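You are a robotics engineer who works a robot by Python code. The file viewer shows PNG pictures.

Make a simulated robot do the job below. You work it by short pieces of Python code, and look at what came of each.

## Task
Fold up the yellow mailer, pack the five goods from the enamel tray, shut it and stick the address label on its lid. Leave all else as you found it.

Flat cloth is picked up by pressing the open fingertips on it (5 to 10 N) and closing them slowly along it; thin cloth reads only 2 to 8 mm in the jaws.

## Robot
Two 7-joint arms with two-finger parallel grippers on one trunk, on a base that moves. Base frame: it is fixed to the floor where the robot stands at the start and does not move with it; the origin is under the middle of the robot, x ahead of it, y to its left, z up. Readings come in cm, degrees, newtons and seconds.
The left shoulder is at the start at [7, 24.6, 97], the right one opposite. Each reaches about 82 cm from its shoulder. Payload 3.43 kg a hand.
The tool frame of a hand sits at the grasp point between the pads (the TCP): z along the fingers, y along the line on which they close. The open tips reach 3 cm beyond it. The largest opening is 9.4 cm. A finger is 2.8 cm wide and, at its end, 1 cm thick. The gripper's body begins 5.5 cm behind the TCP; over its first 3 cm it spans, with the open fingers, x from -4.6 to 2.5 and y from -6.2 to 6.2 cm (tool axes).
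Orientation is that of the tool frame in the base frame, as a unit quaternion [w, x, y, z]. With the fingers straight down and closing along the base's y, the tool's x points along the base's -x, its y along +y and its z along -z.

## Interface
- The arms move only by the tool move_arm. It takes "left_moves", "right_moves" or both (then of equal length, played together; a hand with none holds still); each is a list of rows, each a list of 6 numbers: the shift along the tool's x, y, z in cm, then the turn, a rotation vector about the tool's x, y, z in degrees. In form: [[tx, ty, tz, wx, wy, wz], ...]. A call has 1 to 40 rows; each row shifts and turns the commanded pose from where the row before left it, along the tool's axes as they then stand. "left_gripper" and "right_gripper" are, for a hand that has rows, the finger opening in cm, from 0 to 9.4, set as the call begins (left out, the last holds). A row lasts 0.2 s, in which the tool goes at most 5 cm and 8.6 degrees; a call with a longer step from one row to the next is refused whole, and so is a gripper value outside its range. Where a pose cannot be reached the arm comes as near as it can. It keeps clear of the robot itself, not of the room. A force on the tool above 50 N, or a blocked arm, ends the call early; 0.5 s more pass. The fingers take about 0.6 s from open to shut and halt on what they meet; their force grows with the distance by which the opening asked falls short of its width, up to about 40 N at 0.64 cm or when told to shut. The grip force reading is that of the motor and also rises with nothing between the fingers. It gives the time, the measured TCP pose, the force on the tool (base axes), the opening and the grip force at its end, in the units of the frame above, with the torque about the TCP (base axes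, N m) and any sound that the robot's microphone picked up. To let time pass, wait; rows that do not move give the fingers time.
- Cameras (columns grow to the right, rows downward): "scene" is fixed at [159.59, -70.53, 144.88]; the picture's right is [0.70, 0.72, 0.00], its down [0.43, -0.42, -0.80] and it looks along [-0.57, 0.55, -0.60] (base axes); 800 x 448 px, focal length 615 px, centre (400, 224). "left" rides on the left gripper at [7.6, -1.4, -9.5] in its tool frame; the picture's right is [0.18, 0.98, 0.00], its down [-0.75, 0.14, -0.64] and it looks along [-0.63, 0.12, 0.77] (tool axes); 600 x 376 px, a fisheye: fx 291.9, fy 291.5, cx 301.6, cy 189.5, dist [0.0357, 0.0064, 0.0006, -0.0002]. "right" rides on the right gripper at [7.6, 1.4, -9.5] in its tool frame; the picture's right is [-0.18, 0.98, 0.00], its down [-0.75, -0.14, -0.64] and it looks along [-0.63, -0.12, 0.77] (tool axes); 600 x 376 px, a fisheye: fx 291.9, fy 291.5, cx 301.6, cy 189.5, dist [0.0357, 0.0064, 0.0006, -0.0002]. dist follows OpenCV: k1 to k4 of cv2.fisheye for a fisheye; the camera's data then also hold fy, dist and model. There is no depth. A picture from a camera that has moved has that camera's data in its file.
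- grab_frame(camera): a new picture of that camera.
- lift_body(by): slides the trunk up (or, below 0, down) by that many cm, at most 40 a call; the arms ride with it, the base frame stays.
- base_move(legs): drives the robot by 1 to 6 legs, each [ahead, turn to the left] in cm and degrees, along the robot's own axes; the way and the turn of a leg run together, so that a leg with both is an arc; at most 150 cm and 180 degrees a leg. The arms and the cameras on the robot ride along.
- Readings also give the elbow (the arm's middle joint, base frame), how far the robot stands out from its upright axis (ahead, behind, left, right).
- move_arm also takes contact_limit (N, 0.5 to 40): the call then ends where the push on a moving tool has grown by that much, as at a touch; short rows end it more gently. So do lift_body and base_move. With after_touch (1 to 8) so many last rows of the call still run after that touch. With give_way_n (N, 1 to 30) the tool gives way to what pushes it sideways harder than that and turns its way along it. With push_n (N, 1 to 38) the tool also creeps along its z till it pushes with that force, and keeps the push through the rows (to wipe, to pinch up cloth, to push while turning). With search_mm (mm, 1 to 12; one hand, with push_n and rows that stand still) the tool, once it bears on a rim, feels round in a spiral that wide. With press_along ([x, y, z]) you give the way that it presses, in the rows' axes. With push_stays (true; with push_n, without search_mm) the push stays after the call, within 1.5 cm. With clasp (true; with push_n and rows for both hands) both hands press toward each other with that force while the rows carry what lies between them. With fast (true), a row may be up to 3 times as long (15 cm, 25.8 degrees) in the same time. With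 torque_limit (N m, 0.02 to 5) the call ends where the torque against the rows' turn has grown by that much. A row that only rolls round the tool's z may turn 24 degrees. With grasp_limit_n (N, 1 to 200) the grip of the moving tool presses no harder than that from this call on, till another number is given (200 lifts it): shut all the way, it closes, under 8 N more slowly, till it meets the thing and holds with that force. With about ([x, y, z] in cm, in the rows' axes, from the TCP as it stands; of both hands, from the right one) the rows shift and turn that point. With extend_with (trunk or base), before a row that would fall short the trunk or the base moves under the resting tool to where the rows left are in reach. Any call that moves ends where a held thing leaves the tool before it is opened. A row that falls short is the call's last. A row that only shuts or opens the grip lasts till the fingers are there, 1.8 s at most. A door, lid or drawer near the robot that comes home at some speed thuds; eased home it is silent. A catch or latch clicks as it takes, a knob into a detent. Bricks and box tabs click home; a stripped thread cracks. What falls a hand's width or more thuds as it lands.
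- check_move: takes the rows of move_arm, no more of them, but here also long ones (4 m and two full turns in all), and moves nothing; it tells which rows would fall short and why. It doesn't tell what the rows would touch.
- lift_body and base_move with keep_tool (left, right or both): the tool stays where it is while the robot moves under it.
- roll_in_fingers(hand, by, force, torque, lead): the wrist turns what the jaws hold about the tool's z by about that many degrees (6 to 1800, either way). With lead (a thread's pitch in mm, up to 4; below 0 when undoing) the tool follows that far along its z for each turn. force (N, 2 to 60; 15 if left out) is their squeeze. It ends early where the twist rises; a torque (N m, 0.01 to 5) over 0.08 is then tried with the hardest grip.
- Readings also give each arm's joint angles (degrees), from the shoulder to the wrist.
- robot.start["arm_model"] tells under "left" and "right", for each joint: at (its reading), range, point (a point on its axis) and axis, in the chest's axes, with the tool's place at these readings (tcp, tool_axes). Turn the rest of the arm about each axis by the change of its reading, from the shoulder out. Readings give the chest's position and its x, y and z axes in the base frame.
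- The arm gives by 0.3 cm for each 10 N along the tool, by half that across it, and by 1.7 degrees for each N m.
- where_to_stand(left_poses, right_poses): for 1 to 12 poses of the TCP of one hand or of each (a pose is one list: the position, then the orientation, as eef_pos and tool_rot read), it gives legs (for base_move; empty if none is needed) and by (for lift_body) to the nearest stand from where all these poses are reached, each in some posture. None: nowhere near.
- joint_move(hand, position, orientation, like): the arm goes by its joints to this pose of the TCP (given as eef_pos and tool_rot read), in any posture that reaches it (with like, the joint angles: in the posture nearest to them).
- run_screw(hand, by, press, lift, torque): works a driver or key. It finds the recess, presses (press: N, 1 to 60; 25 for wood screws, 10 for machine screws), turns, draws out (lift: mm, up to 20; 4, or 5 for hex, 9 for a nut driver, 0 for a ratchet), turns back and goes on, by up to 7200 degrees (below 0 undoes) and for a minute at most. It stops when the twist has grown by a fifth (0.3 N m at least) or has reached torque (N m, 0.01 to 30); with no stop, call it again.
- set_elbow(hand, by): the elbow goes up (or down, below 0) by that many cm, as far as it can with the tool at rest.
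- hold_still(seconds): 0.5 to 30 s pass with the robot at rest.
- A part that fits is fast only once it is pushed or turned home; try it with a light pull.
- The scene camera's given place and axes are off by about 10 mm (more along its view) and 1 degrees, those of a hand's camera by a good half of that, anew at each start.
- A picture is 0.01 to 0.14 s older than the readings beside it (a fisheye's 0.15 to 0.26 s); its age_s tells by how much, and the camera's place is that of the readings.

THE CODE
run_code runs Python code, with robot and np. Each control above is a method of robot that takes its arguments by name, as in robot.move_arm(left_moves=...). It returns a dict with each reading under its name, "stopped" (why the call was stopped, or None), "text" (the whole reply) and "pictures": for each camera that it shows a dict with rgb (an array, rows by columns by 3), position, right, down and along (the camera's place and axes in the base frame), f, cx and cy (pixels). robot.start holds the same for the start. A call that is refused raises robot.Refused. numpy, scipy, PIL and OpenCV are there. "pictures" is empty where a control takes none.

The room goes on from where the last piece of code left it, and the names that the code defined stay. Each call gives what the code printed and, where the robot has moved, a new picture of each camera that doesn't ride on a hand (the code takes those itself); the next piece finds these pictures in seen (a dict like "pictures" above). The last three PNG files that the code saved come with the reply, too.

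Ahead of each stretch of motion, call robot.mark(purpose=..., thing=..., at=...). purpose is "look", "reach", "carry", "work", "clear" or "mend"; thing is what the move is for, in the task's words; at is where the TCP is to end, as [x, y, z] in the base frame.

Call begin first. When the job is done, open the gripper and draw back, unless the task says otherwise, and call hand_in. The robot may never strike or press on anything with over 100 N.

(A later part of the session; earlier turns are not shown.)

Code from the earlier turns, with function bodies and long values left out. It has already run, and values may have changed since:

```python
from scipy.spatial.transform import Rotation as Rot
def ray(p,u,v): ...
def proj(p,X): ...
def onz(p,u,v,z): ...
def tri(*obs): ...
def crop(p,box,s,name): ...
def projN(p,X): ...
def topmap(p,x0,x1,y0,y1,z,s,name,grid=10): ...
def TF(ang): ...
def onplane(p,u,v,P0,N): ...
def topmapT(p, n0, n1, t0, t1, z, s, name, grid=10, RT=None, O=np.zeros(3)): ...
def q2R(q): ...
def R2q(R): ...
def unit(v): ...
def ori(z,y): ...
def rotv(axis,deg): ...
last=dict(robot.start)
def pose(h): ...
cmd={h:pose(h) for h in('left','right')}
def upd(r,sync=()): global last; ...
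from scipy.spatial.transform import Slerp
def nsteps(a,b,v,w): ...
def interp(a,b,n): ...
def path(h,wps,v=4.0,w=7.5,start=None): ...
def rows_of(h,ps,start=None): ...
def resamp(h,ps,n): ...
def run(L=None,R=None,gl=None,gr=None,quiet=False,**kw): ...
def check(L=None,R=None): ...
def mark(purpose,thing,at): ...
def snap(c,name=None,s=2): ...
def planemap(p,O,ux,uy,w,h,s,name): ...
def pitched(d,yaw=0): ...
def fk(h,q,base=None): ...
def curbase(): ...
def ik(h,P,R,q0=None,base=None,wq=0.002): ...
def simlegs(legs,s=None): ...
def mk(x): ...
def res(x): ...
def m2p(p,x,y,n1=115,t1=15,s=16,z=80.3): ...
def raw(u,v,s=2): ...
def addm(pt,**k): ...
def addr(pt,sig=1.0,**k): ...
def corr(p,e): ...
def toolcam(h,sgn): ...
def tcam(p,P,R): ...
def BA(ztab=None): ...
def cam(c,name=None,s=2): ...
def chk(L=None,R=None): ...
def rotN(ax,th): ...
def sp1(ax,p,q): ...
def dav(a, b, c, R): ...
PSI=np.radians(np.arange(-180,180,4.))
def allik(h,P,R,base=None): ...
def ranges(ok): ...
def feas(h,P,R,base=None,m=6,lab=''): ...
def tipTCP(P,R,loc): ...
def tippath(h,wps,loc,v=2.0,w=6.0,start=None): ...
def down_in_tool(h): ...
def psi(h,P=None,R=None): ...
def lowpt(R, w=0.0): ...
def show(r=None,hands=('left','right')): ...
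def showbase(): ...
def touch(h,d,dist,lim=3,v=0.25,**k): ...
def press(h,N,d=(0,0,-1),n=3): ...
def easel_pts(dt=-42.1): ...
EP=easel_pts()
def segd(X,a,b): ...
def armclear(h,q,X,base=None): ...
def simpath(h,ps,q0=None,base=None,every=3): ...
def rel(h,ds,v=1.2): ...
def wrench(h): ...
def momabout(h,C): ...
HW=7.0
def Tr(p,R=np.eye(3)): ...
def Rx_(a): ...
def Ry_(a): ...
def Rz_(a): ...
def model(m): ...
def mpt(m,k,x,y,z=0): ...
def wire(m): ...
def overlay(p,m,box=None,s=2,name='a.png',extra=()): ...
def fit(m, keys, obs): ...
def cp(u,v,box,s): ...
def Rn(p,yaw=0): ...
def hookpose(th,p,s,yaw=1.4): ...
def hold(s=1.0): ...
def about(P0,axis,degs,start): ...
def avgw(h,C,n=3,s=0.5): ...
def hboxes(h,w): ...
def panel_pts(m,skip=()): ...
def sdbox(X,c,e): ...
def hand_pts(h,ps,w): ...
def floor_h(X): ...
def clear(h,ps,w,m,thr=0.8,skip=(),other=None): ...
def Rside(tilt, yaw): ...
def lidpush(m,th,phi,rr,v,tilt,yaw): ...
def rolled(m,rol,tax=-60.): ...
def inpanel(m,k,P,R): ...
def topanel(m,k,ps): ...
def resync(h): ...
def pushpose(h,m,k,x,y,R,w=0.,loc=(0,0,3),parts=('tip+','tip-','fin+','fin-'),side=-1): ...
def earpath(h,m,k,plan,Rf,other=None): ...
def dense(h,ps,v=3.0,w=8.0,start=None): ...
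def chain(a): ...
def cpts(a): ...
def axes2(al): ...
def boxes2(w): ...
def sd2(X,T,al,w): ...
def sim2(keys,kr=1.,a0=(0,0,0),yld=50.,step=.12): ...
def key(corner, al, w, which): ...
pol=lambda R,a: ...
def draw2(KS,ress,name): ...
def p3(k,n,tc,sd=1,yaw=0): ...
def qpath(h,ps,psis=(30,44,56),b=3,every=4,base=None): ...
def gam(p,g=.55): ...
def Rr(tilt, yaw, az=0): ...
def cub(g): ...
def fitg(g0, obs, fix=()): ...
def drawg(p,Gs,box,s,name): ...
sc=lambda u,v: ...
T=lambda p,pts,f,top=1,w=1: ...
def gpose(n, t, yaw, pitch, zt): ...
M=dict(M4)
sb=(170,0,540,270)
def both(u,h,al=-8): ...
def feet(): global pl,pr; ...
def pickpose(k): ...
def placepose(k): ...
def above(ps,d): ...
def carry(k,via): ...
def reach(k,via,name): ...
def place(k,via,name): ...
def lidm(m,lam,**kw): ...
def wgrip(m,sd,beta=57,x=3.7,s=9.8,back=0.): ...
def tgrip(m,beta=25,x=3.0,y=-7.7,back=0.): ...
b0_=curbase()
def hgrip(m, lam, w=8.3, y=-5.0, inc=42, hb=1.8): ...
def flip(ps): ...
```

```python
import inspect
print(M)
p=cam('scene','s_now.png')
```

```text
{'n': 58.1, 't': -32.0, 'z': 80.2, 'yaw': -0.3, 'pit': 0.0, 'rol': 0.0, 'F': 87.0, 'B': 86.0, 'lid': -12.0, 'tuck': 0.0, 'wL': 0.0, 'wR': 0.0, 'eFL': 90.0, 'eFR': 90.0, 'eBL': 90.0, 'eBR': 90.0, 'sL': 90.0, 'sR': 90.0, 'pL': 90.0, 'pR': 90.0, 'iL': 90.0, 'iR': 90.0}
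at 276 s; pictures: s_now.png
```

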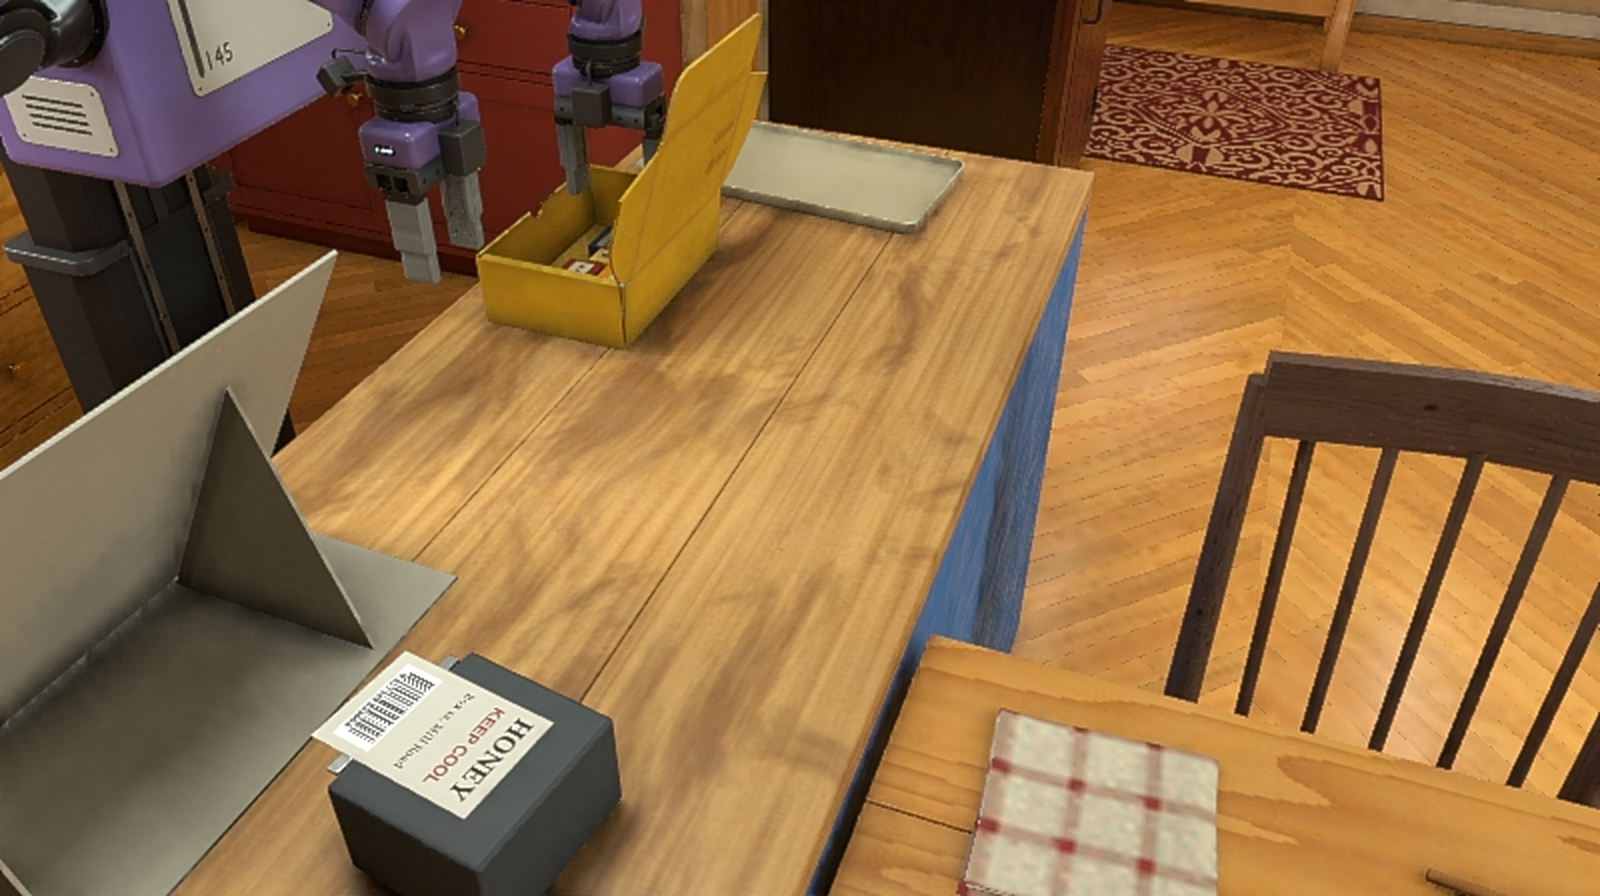

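```python
np.set_printoptions(precision=2,suppress=True,linewidth=160)
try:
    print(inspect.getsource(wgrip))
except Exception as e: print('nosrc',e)
mm=model(M)
print(type(mm)); 
for k in ['base','F','B','lid','tuck','wL','wR']:
    print(k, mm[k])
print('tgrip',tgrip(M,15))
print('wgripL',wgrip(M,1)); print('wgripR',wgrip(M,-1))
print(hboxes('right',4.0))
print(pose('left'),pose('right'))
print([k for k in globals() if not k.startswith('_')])
overlay(p,M,sb,4,'a.png')
```

```text
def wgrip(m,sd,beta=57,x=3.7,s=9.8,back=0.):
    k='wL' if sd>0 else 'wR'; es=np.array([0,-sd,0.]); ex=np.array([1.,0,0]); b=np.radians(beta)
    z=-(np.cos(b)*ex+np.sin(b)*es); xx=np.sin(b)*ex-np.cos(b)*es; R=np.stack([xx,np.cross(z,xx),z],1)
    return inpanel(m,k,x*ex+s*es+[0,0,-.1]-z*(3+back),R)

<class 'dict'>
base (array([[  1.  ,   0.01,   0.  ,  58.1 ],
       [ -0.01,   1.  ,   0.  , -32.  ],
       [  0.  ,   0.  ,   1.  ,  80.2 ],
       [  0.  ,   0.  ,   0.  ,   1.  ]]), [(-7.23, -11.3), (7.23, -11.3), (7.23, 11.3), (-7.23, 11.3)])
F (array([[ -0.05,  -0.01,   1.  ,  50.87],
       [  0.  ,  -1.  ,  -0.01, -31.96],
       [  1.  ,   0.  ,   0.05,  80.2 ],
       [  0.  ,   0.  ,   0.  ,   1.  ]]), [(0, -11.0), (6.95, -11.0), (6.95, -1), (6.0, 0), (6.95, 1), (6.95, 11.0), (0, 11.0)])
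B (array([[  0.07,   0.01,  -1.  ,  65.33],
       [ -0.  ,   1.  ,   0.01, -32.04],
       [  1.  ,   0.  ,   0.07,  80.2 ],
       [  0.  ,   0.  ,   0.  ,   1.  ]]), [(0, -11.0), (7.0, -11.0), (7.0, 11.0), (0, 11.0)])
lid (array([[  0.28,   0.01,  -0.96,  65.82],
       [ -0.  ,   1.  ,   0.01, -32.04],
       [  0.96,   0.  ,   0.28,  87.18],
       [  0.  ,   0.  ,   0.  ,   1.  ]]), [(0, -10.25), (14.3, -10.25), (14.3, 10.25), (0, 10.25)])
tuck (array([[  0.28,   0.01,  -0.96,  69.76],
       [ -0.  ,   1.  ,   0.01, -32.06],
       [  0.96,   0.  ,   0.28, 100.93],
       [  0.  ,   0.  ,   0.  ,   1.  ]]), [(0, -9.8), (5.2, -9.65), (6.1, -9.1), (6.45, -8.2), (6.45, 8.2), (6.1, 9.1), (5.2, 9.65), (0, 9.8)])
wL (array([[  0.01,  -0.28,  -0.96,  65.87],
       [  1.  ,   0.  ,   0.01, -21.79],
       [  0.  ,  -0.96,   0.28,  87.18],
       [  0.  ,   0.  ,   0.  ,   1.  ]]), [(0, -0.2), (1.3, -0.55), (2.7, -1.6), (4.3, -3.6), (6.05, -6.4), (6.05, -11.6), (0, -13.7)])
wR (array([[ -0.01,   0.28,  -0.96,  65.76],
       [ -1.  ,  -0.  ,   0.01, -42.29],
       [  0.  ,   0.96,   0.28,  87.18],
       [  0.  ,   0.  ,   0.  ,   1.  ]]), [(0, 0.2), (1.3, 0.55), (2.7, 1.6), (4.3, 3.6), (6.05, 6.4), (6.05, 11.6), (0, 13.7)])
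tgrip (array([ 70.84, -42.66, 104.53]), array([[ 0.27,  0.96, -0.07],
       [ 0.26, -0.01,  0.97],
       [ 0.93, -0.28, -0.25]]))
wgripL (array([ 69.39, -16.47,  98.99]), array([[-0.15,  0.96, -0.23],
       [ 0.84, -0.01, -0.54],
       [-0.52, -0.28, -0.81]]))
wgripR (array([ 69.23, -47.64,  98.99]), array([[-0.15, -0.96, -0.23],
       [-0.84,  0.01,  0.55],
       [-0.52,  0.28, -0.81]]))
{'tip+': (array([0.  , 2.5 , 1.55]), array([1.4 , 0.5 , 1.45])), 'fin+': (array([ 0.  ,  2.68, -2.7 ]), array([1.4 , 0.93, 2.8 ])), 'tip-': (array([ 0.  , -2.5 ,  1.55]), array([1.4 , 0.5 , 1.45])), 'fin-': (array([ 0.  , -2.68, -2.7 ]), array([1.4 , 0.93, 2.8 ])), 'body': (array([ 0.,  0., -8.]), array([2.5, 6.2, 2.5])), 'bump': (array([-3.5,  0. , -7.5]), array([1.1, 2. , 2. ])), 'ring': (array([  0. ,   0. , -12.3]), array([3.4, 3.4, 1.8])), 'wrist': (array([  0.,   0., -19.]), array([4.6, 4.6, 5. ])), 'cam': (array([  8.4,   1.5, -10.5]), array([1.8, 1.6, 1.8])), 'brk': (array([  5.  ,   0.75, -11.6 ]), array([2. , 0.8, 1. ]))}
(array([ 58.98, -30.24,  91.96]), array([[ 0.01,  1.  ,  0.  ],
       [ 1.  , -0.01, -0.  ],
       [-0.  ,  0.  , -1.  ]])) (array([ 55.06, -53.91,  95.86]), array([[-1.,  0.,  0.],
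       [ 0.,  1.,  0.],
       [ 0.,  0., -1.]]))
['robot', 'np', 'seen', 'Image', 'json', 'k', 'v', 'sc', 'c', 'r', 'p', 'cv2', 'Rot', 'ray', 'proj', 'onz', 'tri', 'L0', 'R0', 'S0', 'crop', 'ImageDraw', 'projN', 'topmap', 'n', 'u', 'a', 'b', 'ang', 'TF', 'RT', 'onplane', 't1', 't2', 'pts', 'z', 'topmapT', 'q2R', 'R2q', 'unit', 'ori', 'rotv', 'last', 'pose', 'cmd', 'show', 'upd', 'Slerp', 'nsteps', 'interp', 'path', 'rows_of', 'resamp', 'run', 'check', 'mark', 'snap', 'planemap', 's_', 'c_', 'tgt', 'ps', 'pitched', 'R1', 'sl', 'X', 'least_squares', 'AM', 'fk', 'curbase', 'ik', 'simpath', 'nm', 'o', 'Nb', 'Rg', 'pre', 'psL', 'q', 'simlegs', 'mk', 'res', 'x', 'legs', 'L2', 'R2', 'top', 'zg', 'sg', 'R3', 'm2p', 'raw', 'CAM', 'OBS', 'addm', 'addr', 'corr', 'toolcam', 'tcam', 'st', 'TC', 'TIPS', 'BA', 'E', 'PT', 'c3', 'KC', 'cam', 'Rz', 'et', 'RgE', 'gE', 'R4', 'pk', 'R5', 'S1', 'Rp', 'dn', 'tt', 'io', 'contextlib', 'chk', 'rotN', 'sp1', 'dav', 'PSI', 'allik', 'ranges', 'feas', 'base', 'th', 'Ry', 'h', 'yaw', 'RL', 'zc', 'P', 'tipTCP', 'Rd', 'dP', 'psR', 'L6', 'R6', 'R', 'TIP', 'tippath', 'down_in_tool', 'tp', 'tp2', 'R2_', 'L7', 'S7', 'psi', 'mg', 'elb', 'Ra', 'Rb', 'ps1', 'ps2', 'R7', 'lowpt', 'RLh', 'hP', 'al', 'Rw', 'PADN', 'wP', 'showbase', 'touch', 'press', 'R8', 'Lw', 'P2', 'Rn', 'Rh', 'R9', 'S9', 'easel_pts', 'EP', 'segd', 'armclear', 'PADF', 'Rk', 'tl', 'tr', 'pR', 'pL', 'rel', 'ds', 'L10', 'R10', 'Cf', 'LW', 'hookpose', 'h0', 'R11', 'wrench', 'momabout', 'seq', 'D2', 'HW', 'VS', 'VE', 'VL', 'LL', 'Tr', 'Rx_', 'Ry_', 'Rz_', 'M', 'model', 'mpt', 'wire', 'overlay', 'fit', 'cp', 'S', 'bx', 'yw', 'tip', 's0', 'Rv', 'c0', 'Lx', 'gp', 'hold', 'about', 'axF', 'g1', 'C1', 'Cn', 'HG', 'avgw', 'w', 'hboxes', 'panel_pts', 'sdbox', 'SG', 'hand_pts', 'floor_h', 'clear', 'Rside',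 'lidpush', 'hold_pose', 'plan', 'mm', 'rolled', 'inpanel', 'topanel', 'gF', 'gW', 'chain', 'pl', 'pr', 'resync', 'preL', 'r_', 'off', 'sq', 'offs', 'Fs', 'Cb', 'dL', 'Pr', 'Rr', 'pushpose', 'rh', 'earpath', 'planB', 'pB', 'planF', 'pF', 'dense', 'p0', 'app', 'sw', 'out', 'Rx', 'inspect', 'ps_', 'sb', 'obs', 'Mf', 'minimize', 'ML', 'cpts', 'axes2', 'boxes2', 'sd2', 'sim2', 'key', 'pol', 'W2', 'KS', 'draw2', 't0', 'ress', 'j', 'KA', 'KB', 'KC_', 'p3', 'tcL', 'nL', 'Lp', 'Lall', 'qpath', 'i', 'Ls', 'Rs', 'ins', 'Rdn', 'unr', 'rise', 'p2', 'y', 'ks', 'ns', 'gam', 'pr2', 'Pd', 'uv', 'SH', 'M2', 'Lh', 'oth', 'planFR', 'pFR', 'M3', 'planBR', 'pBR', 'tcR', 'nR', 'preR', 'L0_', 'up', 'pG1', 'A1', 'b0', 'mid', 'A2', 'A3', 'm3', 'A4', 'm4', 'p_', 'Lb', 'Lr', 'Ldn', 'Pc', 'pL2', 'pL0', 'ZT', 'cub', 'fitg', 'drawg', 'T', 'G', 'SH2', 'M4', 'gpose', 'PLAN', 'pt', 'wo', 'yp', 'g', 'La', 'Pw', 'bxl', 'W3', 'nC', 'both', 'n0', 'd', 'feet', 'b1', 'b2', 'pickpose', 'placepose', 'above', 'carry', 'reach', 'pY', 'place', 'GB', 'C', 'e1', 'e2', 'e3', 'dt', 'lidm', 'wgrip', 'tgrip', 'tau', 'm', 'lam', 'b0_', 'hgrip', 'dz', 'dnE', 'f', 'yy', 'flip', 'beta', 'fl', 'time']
at 276 s; pictures: a.png
```

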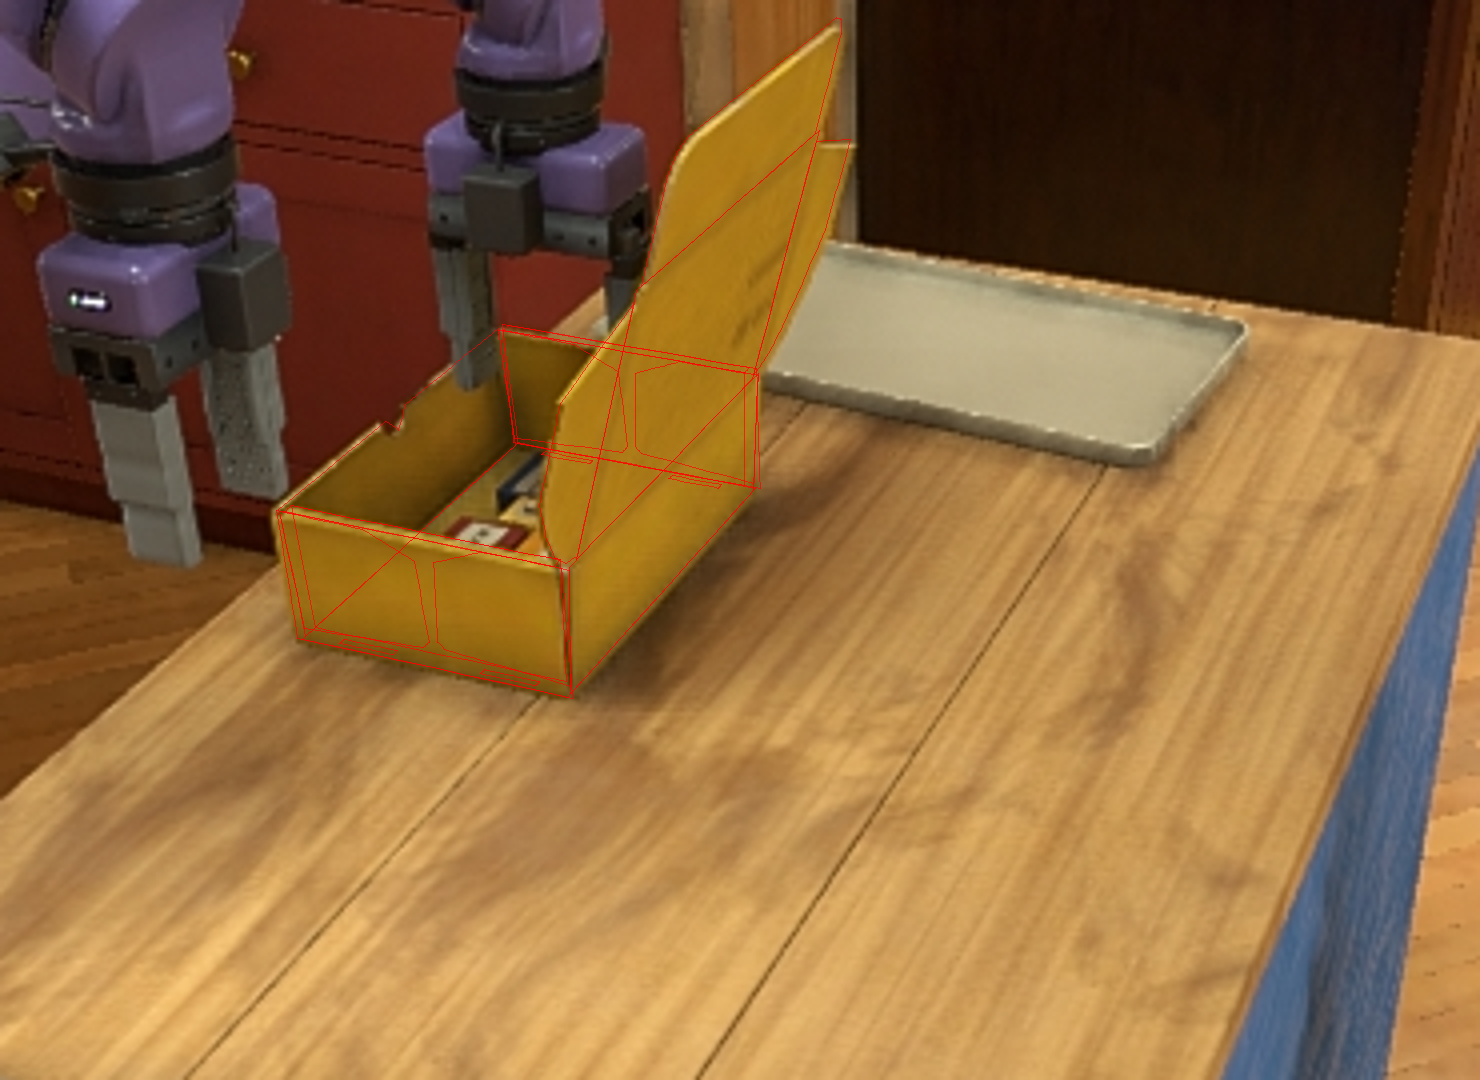

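```python
def spline(h,wps,v=4.0,w=8.0,start=None,ease=True):
    # smooth path through waypoints (positions by chord-length spline, orientations by slerp)
    from scipy.interpolate import CubicSpline, PchipInterpolator
    a=start or cmd[h]; Ps=[a[0]]+[np.array(x[0],float) for x in wps]; Rs=[a[1]]
    for x in wps: Rs.append(Rs[-1] if x[1] is None else x[1])
    c=[0]
    for i in range(len(wps)):
        vv=wps[i][2] if len(wps[i])>2 else v
        c.append(c[-1]+max(np.linalg.norm(Ps[i+1]-Ps[i])/vv,np.degrees(Rot.from_matrix(Rs[i].T@Rs[i+1]).magnitude())/w,0.3))
    f=PchipInterpolator(c,np.array(Ps)); sl=Slerp(c,Rot.from_matrix(Rs)); n=int(np.ceil(c[-1]))
    while True:
        u=np.linspace(0,c[-1],n+1)[1:]; u[-1]=c[-1]; out=list(zip(f(u),sl(u).as_matrix())); rows=np.array(rows_of(h,out,a))
        if np.linalg.norm(rows[:,:3],axis=1).max()<4.9 and np.linalg.norm(rows[:,3:],axis=1).max()<8.5: return out
        n+=1
gWL=wgrip(M,1); preWL=wgrip(M,1,back=4.5)
BT=12
gT=tgrip(M,BT); preT=tgrip(M,BT,back=5.0)
R0L=cmd['left'][1]
def slerpR(Ra,Rb,f): return Ra@Rot.from_rotvec(Rot.from_matrix(Ra.T@Rb).as_rotvec()*f).as_matrix()
LA=spline('left',[([59.3,-27,97],slerpR(R0L,gWL[1],.1)),([61,-19,100.5],slerpR(R0L,gWL[1],.5)),([66,-13,103.5],gWL[1]),(preWL[0],gWL[1])])
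RA=spline('right',[([62,-52,103],slerpR(cmd['right'][1],gT[1],.55)),preT])
print(len(LA),len(RA),preWL[0],preT[0],gT[0])
for i,ps in enumerate(LA): print('L',i,ps[0],clear('left',ps,4.0 if i>2 else 7.8,M))
for i,ps in enumerate(RA): print('R',i,ps[0],clear('right',ps,4.0,M))
roll=[tgrip(dict(M,tuck=a),BT) for a in np.linspace(0,100,14)[1:]]
for a in (0,25,50,75,100):
    m_=dict(M,tuck=a); print(a,tgrip(m_,BT)[0],clear('right',tgrip(m_,BT),0.3,m_,other=('left',gWL,0.3)))
print(chk(R=RA+[gT]+roll[2::3]))
print(chk(L=LA+[gWL]))
qpath('right',RA+[gT]+roll,psis=(25,40,55),every=3)
print(psi('right'),psi('left'))
```

```text
8 16 [ 70.44 -14.03 102.62] [ 71.06 -47.59 105.38] [ 70.8  -42.7  104.38]
L 0 [ 59.14 -28.4   95.48] 
L 1 [ 59.43 -26.    97.68] 
L 2 [ 60.01 -22.66  99.12] 
L 3 [ 60.88 -19.35 100.34] 
L 4 [ 62.23 -16.36 101.79] 
L 5 [ 64.3  -13.71 103.14] 
L 6 [ 66.86 -13.04 103.45] 
L 7 [ 70.44 -14.03 102.62] 
R 0 [ 55.58 -53.95  97.03] 
R 1 [ 56.22 -53.84  98.01] 
R 2 [ 56.93 -53.67  98.94] 
R 3 [ 57.69 -53.45  99.82] 
R 4 [ 58.51 -53.2  100.63] 
R 5 [ 59.38 -52.91 101.36] 
R 6 [ 60.28 -52.6  102.02] 
R 7 [ 61.22 -52.27 102.6 ] 
R 8 [ 62.2  -51.93 103.09] 
R 9 [ 63.25 -51.52 103.54] 
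R 10 [ 64.38 -51.03 103.96] 
R 11 [ 65.59 -50.45 104.35] 
R 12 [ 66.87 -49.81 104.7 ] 
R 13 [ 68.22 -49.11 104.99] 
R 14 [ 69.61 -48.37 105.22] 
R 15 [ 71.06 -47.59 105.38] 
0 [ 70.8  -42.7  104.38] tip-|tuck:0.0 tip+|tuck:0.0 fin+|tuck:0.5 fin-|tuck:0.5
25 [ 69.24 -42.69 104.52] tip-|tuck:0.0 tip+|tuck:0.0 fin+|tuck:0.5 fin-|tuck:0.5
50 [ 67.76 -42.69 103.99] tip-|tuck:0.0 tip+|tuck:0.0 fin+|tuck:0.5 fin-|tuck:0.5
75 [ 66.65 -42.68 102.88] tip+|tuck:0.0 tip-|tuck:0.0 fin+|tuck:0.5 fin-|tuck:0.5
100 [ 66.11 -42.68 101.41] tip+|tuck:0.0 tip-|tuck:0.1 fin+|tuck:0.5 fin-|tuck:0.5
every row is in reach
every row is in reach
0 [ 55.58 -53.95  97.03]  | [156, 16, 25, 124, -13, -54, 60] m13 | [148, 29, 34, 124, -28, -64, 77] m21 | [136, 40, 47, 124, -38, -76, 90] m33
3 [ 57.69 -53.45  99.82]  | [153, 17, 20, 113, 13, -67, 59] m16 | [147, 30, 31, 113, -3, -71, 74] m23 | [136, 41, 44, 113, -16, -79, 89] m33
6 [ 60.28 -52.6  102.02]  | [148, 18, 17, 103, 33, -78, 66] m21 | [143, 30, 28, 103, 17, -78, 78] m27 | [133, 41, 42, 103, 2, -81, 92] m36
9 [ 63.25 -51.52 103.54]  | [143, 19, 14, 97, 51, -85, 75] m27 | [138, 31, 26, 97, 34, -81, 84] m32 | [129, 42, 41, 97, 18, -80, 96] m40
12 [ 66.87 -49.81 104.7 ]  | [137, 20, 14, 92, 68, -86, 84] m32 | [133, 31, 26, 92, 50, -79, 90] m37 | [124, 42, 42, 92, 31, -74, 100] m45
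15 [ 71.06 -47.59 105.38]  | [132, 19, 15, 90, 84, -82, 90] m37 | [128, 31, 27, 90, 65, -72, 93] m42 | [119, 41, 43, 90, 45, -64, 101] m50
18 [ 69.84 -42.7  104.55]  | [133, 16, 18, 96, 87, -72, 66] m36 | [128, 27, 30, 96, 68, -60, 69] m42 | [119, 37, 45, 96, 47, -51, 77] m51
21 [ 68.41 -42.69 104.32]  | [136, 17, 17, 103, 93, -67, 35] m33 | [131, 29, 28, 103, 75, -54, 36] m39 | [121, 40, 43, 103, 52, -43, 44] m48
24 [ 67.19 -42.68 103.54]  | [137, 17, 16, 109, 101, -67, 3] m33 | [131, 30, 27, 109, 84, -52, 2] m38 | [122, 42, 40, 109, 63, -40, 7] m48
27 [ 66.37 -42.68 102.34]  | [135, 17, 16, 112, 110, -70, -27] m35 | [129, 30, 26, 112, 94, -55, -30] m40 | [120, 42, 39, 112, 75, -42, -28] m50
29 [ 66.11 -42.68 101.41]  | [132, 17, 16, 112, 114, -75, -44] m38 | [126, 30, 26, 112, 98, -60, -49] m43 | [117, 42, 39, 112, 81, -45, -49] m52
(np.int64(3), 44) (np.int64(3), 52)
at 276 s; pictures: scene
```

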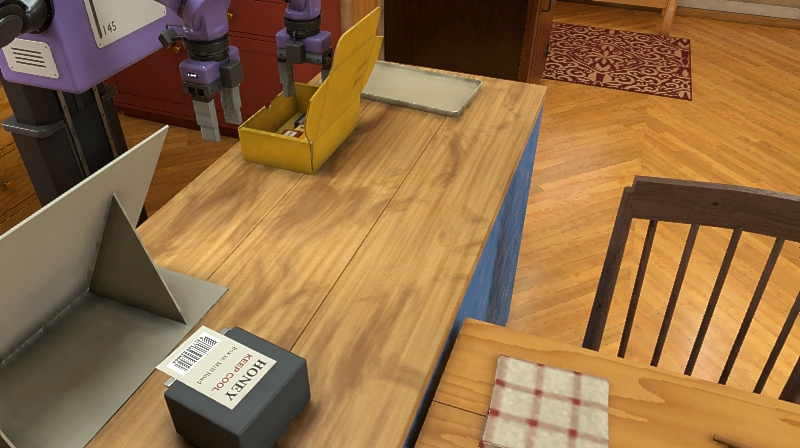

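```python
def armmin(h,pss,psis=(25,35,45,55),X=None,b=3):
    X=EP if X is None else X; out=[]
    for p_ in psis:
        k=np.argmin(abs(np.degrees(PSI)-p_)); d=[]
        for ps in pss:
            r=allik(h,*ps)
            if r is None or np.isnan(r[0][b,k]).any(): d.append(-99); continue
            d.append(armclear(h,r[0][b,k],X))
        out.append(round(min(d),1))
    return out
am=armmin('right',(RA+[gT]+roll)[::3]); print(am)
assert min(am)>3
mark('reach','mailer lid: left wing and tuck flap',preT[0])
run(L=LA,R=RA,gl=4.0,gr=4.0)
pl=cam('left'); pr=cam('right'); sc=cam('scene')
overlay(pl,M,None,2,'a.png'); overlay(pr,M,None,2,'b.png'); overlay(sc,M,sb,4,'c.png')
```

```text
[np.float64(6.3), np.float64(5.4), np.float64(4.7), np.float64(3.5)]
t=280.3 stopped: 
  left p [ 70.67 -14.11 102.86] z [-0.23 -0.54 -0.81] y [ 0.96 -0.01 -0.27] F [-0.32  0.26 -0.4 ] M [ 0.01 -0.04  0.01] w 4.01 g 0.1 err [ 0.22 -0.08  0.24] q [119, 46, 52, 72, 3, -105, -40]
  right p [ 70.84 -47.63 105.21] z [-0.06  0.98 -0.2 ] y [ 0.96 -0.   -0.27] F [ 0.54 -0.26  1.2 ] M [ 0.01 -0.    0.01] w 3.98 g 0.1 err [-0.22 -0.03 -0.17] q [116, 42, 47, 91, 40, -63, 102]
at 280 s; pictures: scene, a.png, b.png, c.png
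```

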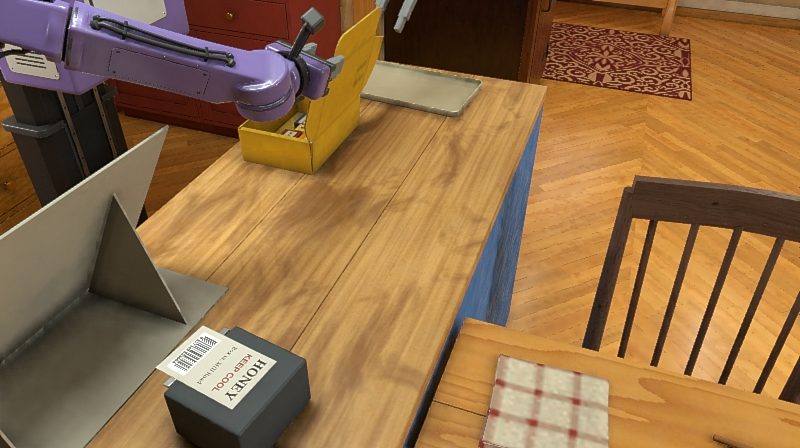

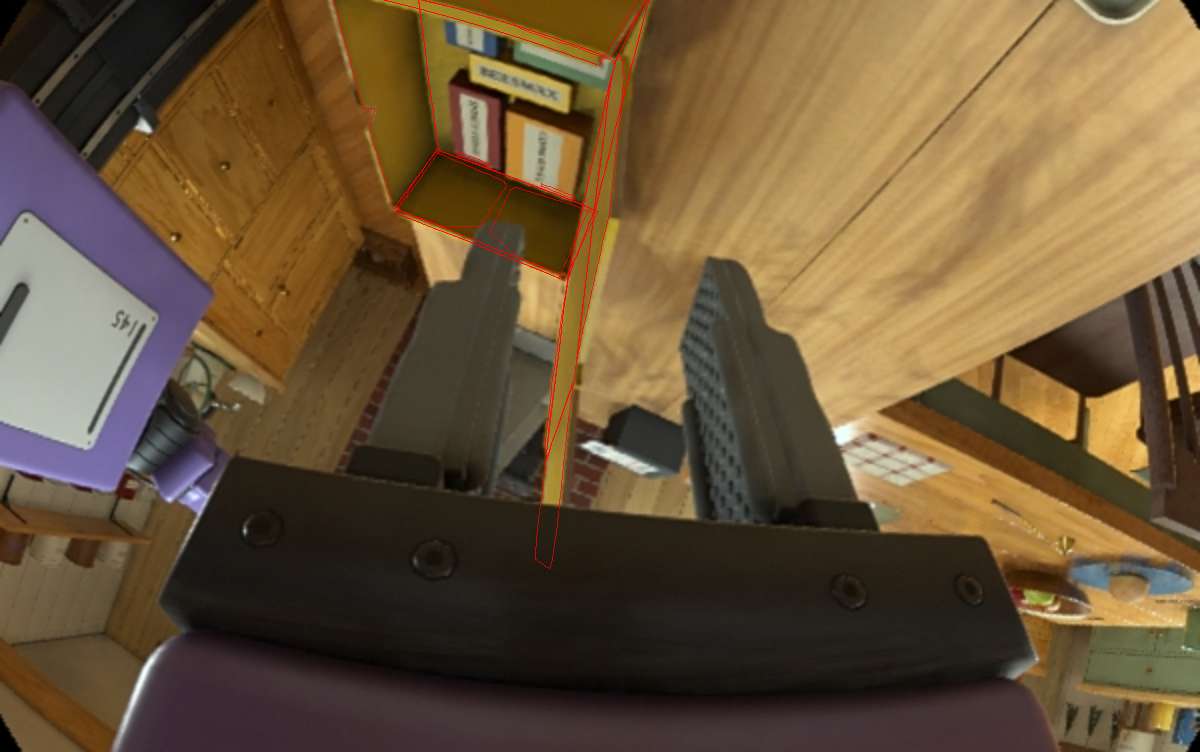

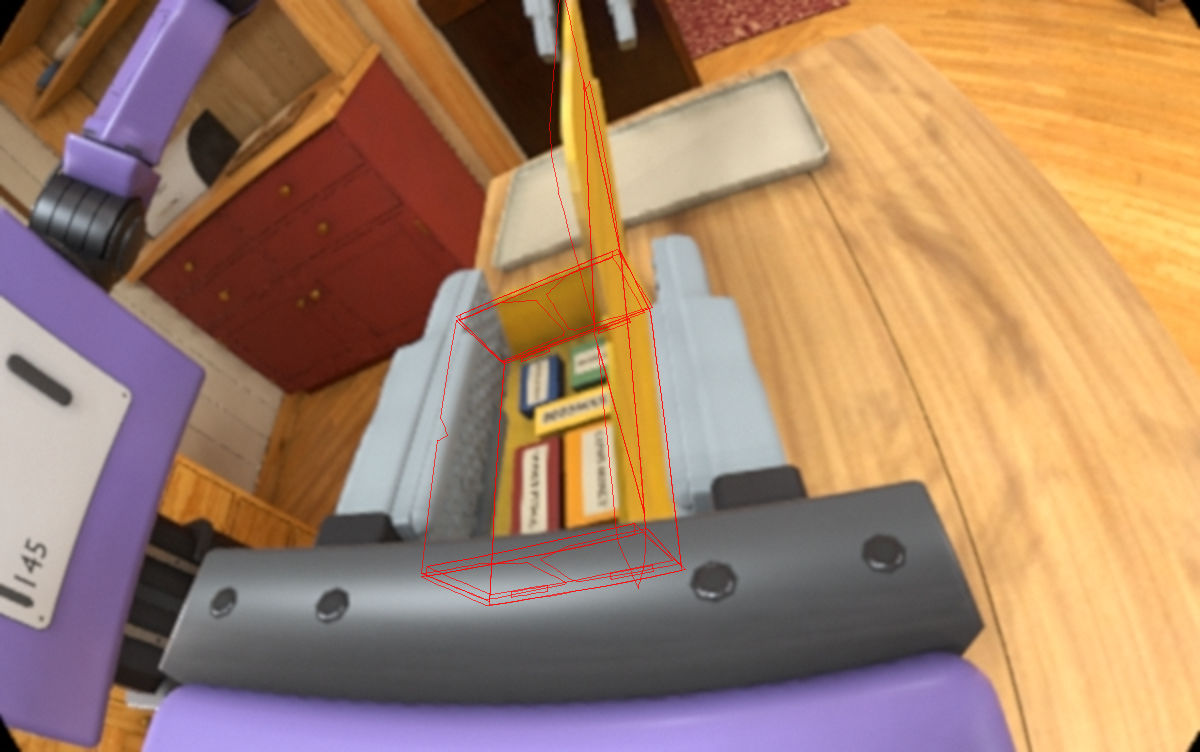

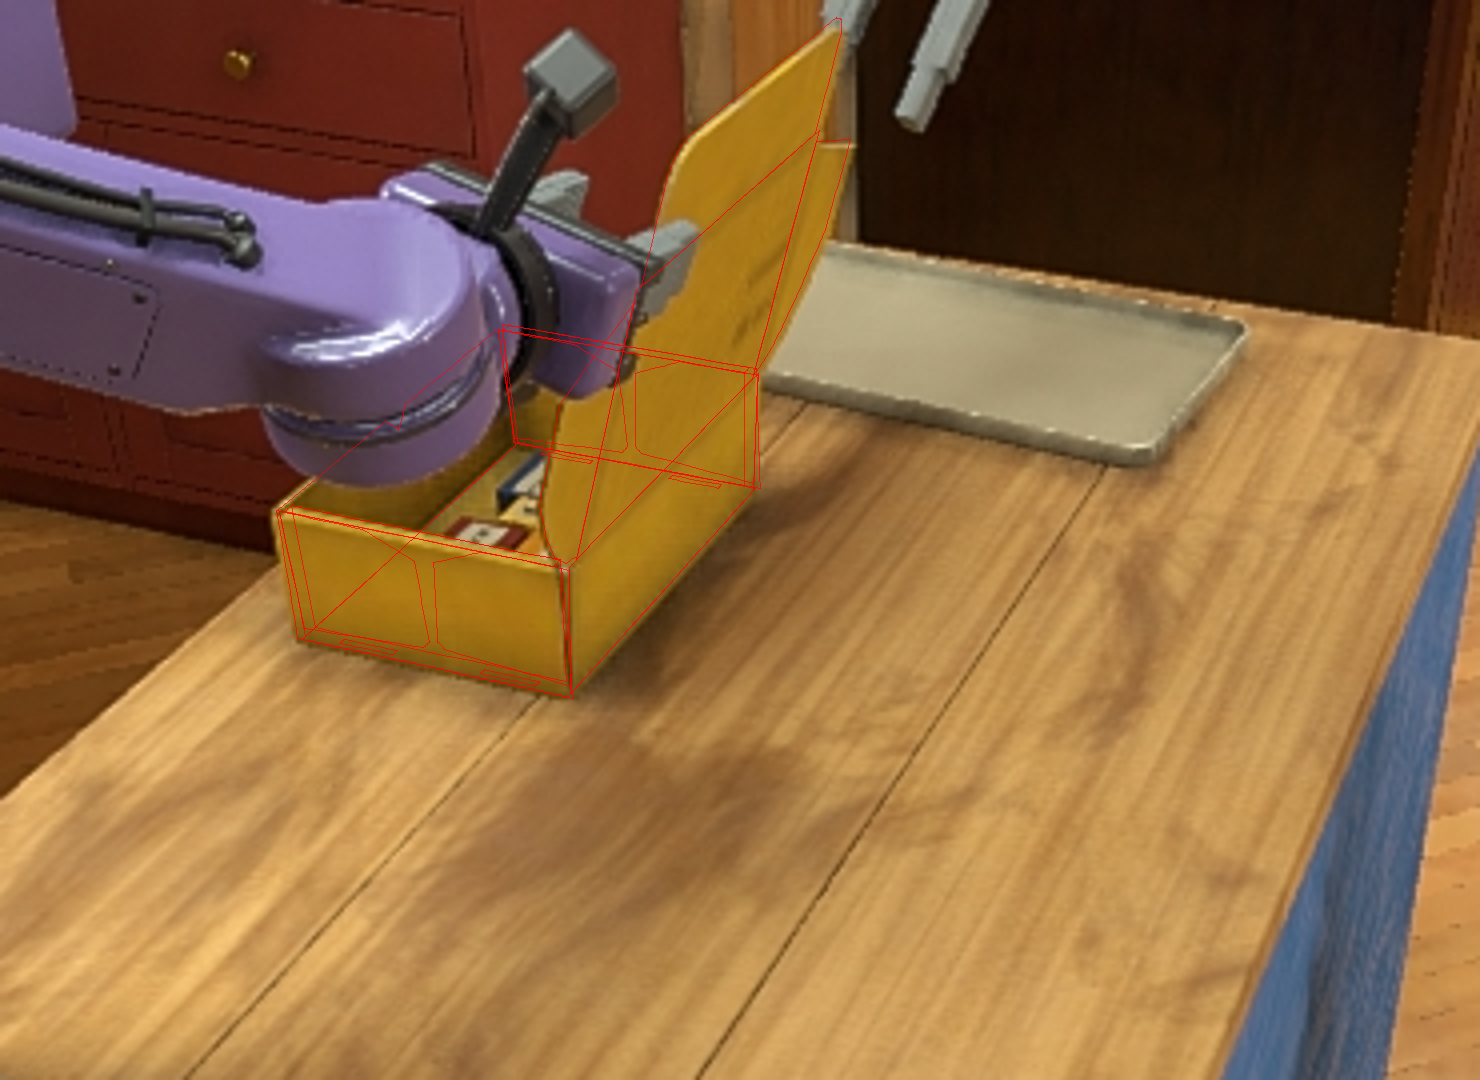

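```python
gWL=wgrip(dict(M,wL=-1.5),1); gT=tgrip(dict(M,tuck=-1.5),BT)
mark('reach','mailer lid: left wing and tuck flap',gT[0])
run(L=path('left',[gWL],v=1.3),R=path('right',[gT],v=1.3),quiet=True)
show()
run(L=[gWL],R=[gT],gl=0,gr=0,grasp_limit_n=18)
sc=cam('scene'); overlay(sc,M,sb,4,'c.png')
```

```text
t=281.7 stopped: 
  left p [ 69.6  -16.65  99.01] z [-0.25 -0.54 -0.8 ] y [ 0.96 -0.03 -0.27] F [ 0.22  0.01 -0.3 ] M [ 0.02  0.04 -0.01] w 4.01 g 0.0 err [ 0.07 -0.17  0.05] q [116, 46, 52, 77, -1, -98, -44]
  right p [ 70.94 -42.61 104.39] z [-0.06  0.98 -0.2 ] y [ 0.96 -0.   -0.29] F [ 0.28 -0.35 -0.2 ] M [-0.01  0.03 -0.06] w 3.98 g 0.1 err [0.05 0.09 0.04] q [114, 36, 50, 90, 43, -57, 100]
t=284.6 stopped: 
  left p [ 69.65 -16.67  99.03] z [-0.25 -0.54 -0.8 ] y [ 0.96 -0.03 -0.27] F [-0.69 -1.   -0.3 ] M [-0.04 -0.03  0.01] w 0.6 g 16.2 err [ 0.13 -0.19  0.07] q [116, 45, 52, 77, -1, -98, -44]
  right p [ 70.84 -42.52 104.22] z [-0.06  0.98 -0.2 ] y [ 0.95 -0.   -0.3 ] F [0.65 0.91 1.1 ] M [ 0.11 -0.07 -0.01] w 0.19 g 17.0 err [-0.05  0.18 -0.13] q [114, 36, 49, 90, 43, -57, 100]
at 285 s; pictures: scene, c.png
```

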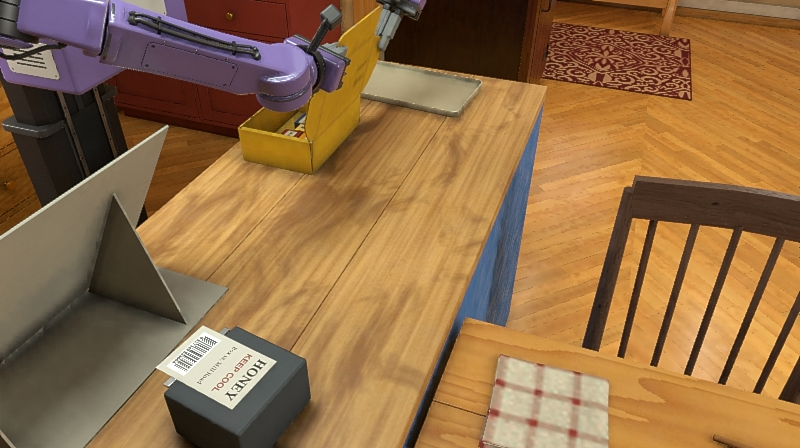

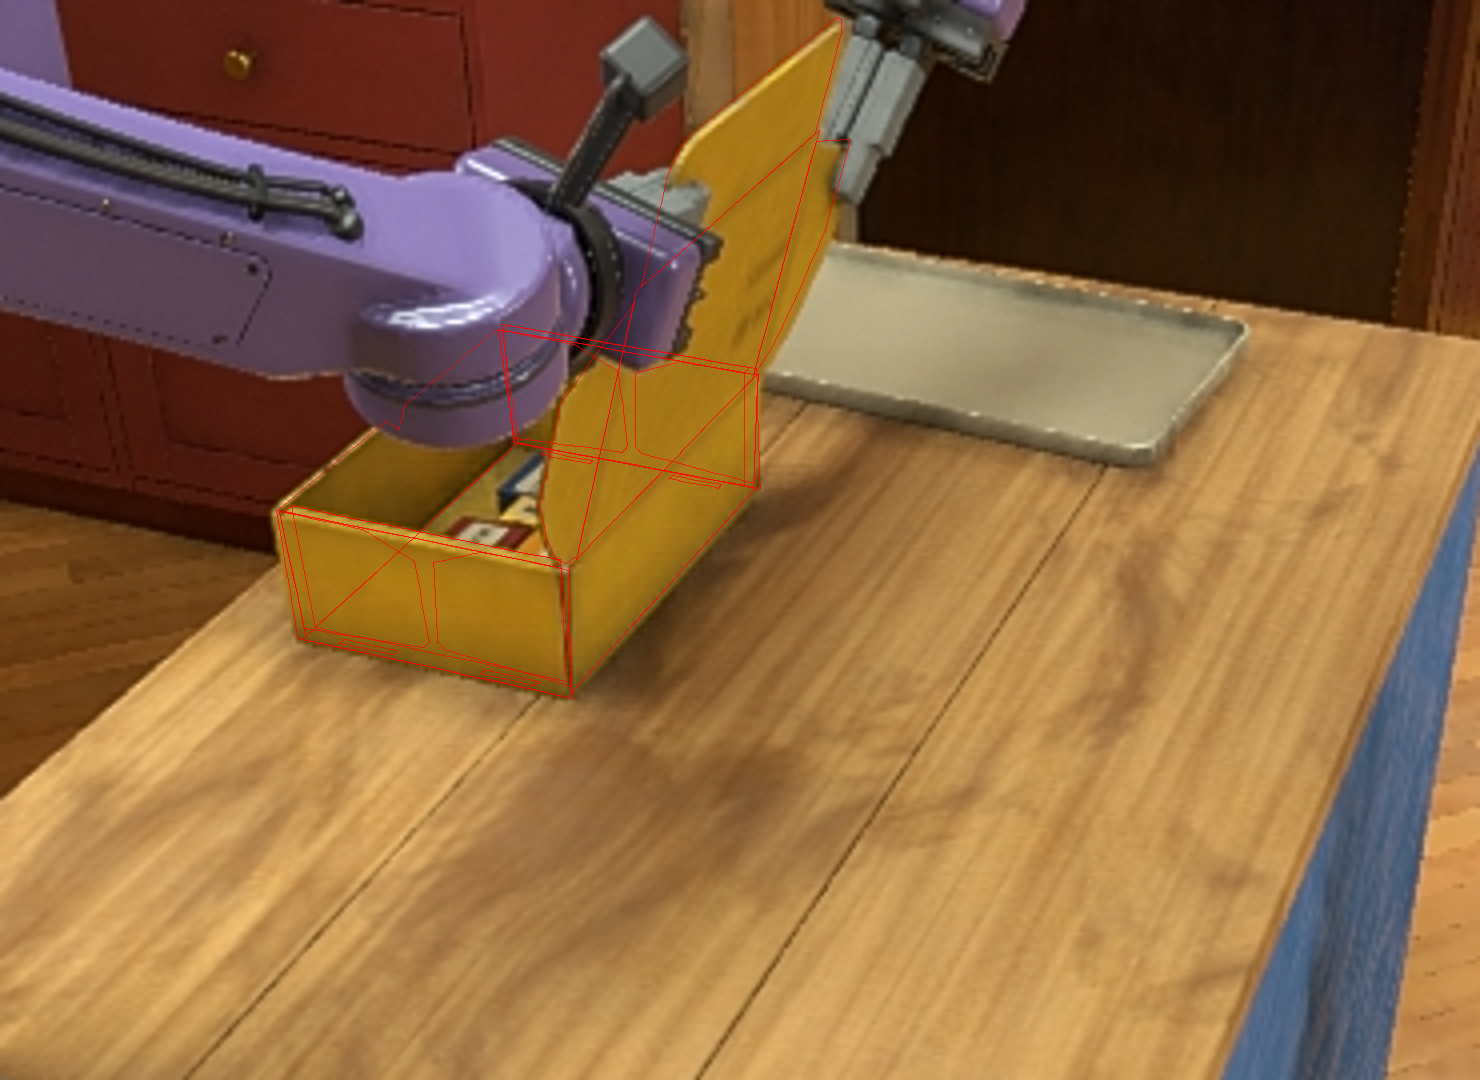

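```python
roll=[tgrip(dict(M,tuck=a),BT) for a in np.linspace(-1.5,102,15)[1:]]
mark('work','mailer lid: crease the tuck flap',roll[-1][0])
run(R=roll[:7])
if np.linalg.norm(last['right_ft_force'])<12 and not last['stopped']:
    run(R=roll[7:])
sc=cam('scene'); pl=cam('left'); pr=cam('right')
m_=dict(M,tuck=100)
overlay(pl,m_,None,2,'a.png'); overlay(pr,m_,None,2,'b.png'); overlay(sc,m_,sb,4,'c.png')
```

```text
t=286.6 stopped: 
  left p [ 69.46 -16.78  99.09] z [-0.25 -0.54 -0.8 ] y [ 0.96 -0.03 -0.27] F [ 0.27 -2.01  2.5 ] M [ 0.05  0.01 -0.02] w 0.6 g 16.4 err [-0.06 -0.3   0.13] q [116, 45, 52, 77, -1, -98, -44]
  right p [ 67.54 -42.59 104.06] z [ 0.13  0.98 -0.17] y [ 0.83 -0.01  0.56] F [-0.04  3.44  3.2 ] M [-0.21  0.14 -0.07] w 0.21 g 17.4 err [-0.2   0.09  0.08] q [108, 49, 60, 107, 30, -32, 41]
t=288.5 stopped: 
  left p [ 69.46 -16.78  99.09] z [-0.25 -0.54 -0.8 ] y [ 0.96 -0.03 -0.27] F [ 0.77 -2.13  2.4 ] M [-0.01 -0.02 -0.02] w 0.6 g 16.5 err [-0.06 -0.3   0.13] q [116, 45, 52, 77, -1, -98, -44]
  right p [ 66.09 -42.51 101.25] z [ 0.22  0.98 -0.01] y [ 0.07 -0.    1.  ] F [0.21 4.21 3.9 ] M [ 0.02  0.1  -0.2 ] w 0.22 g 17.7 err [-0.    0.17 -0.03] q [78, 56, 85, 112, 22, -24, -20]
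at 288 s; pictures: scene, a.png, b.png, c.png
```

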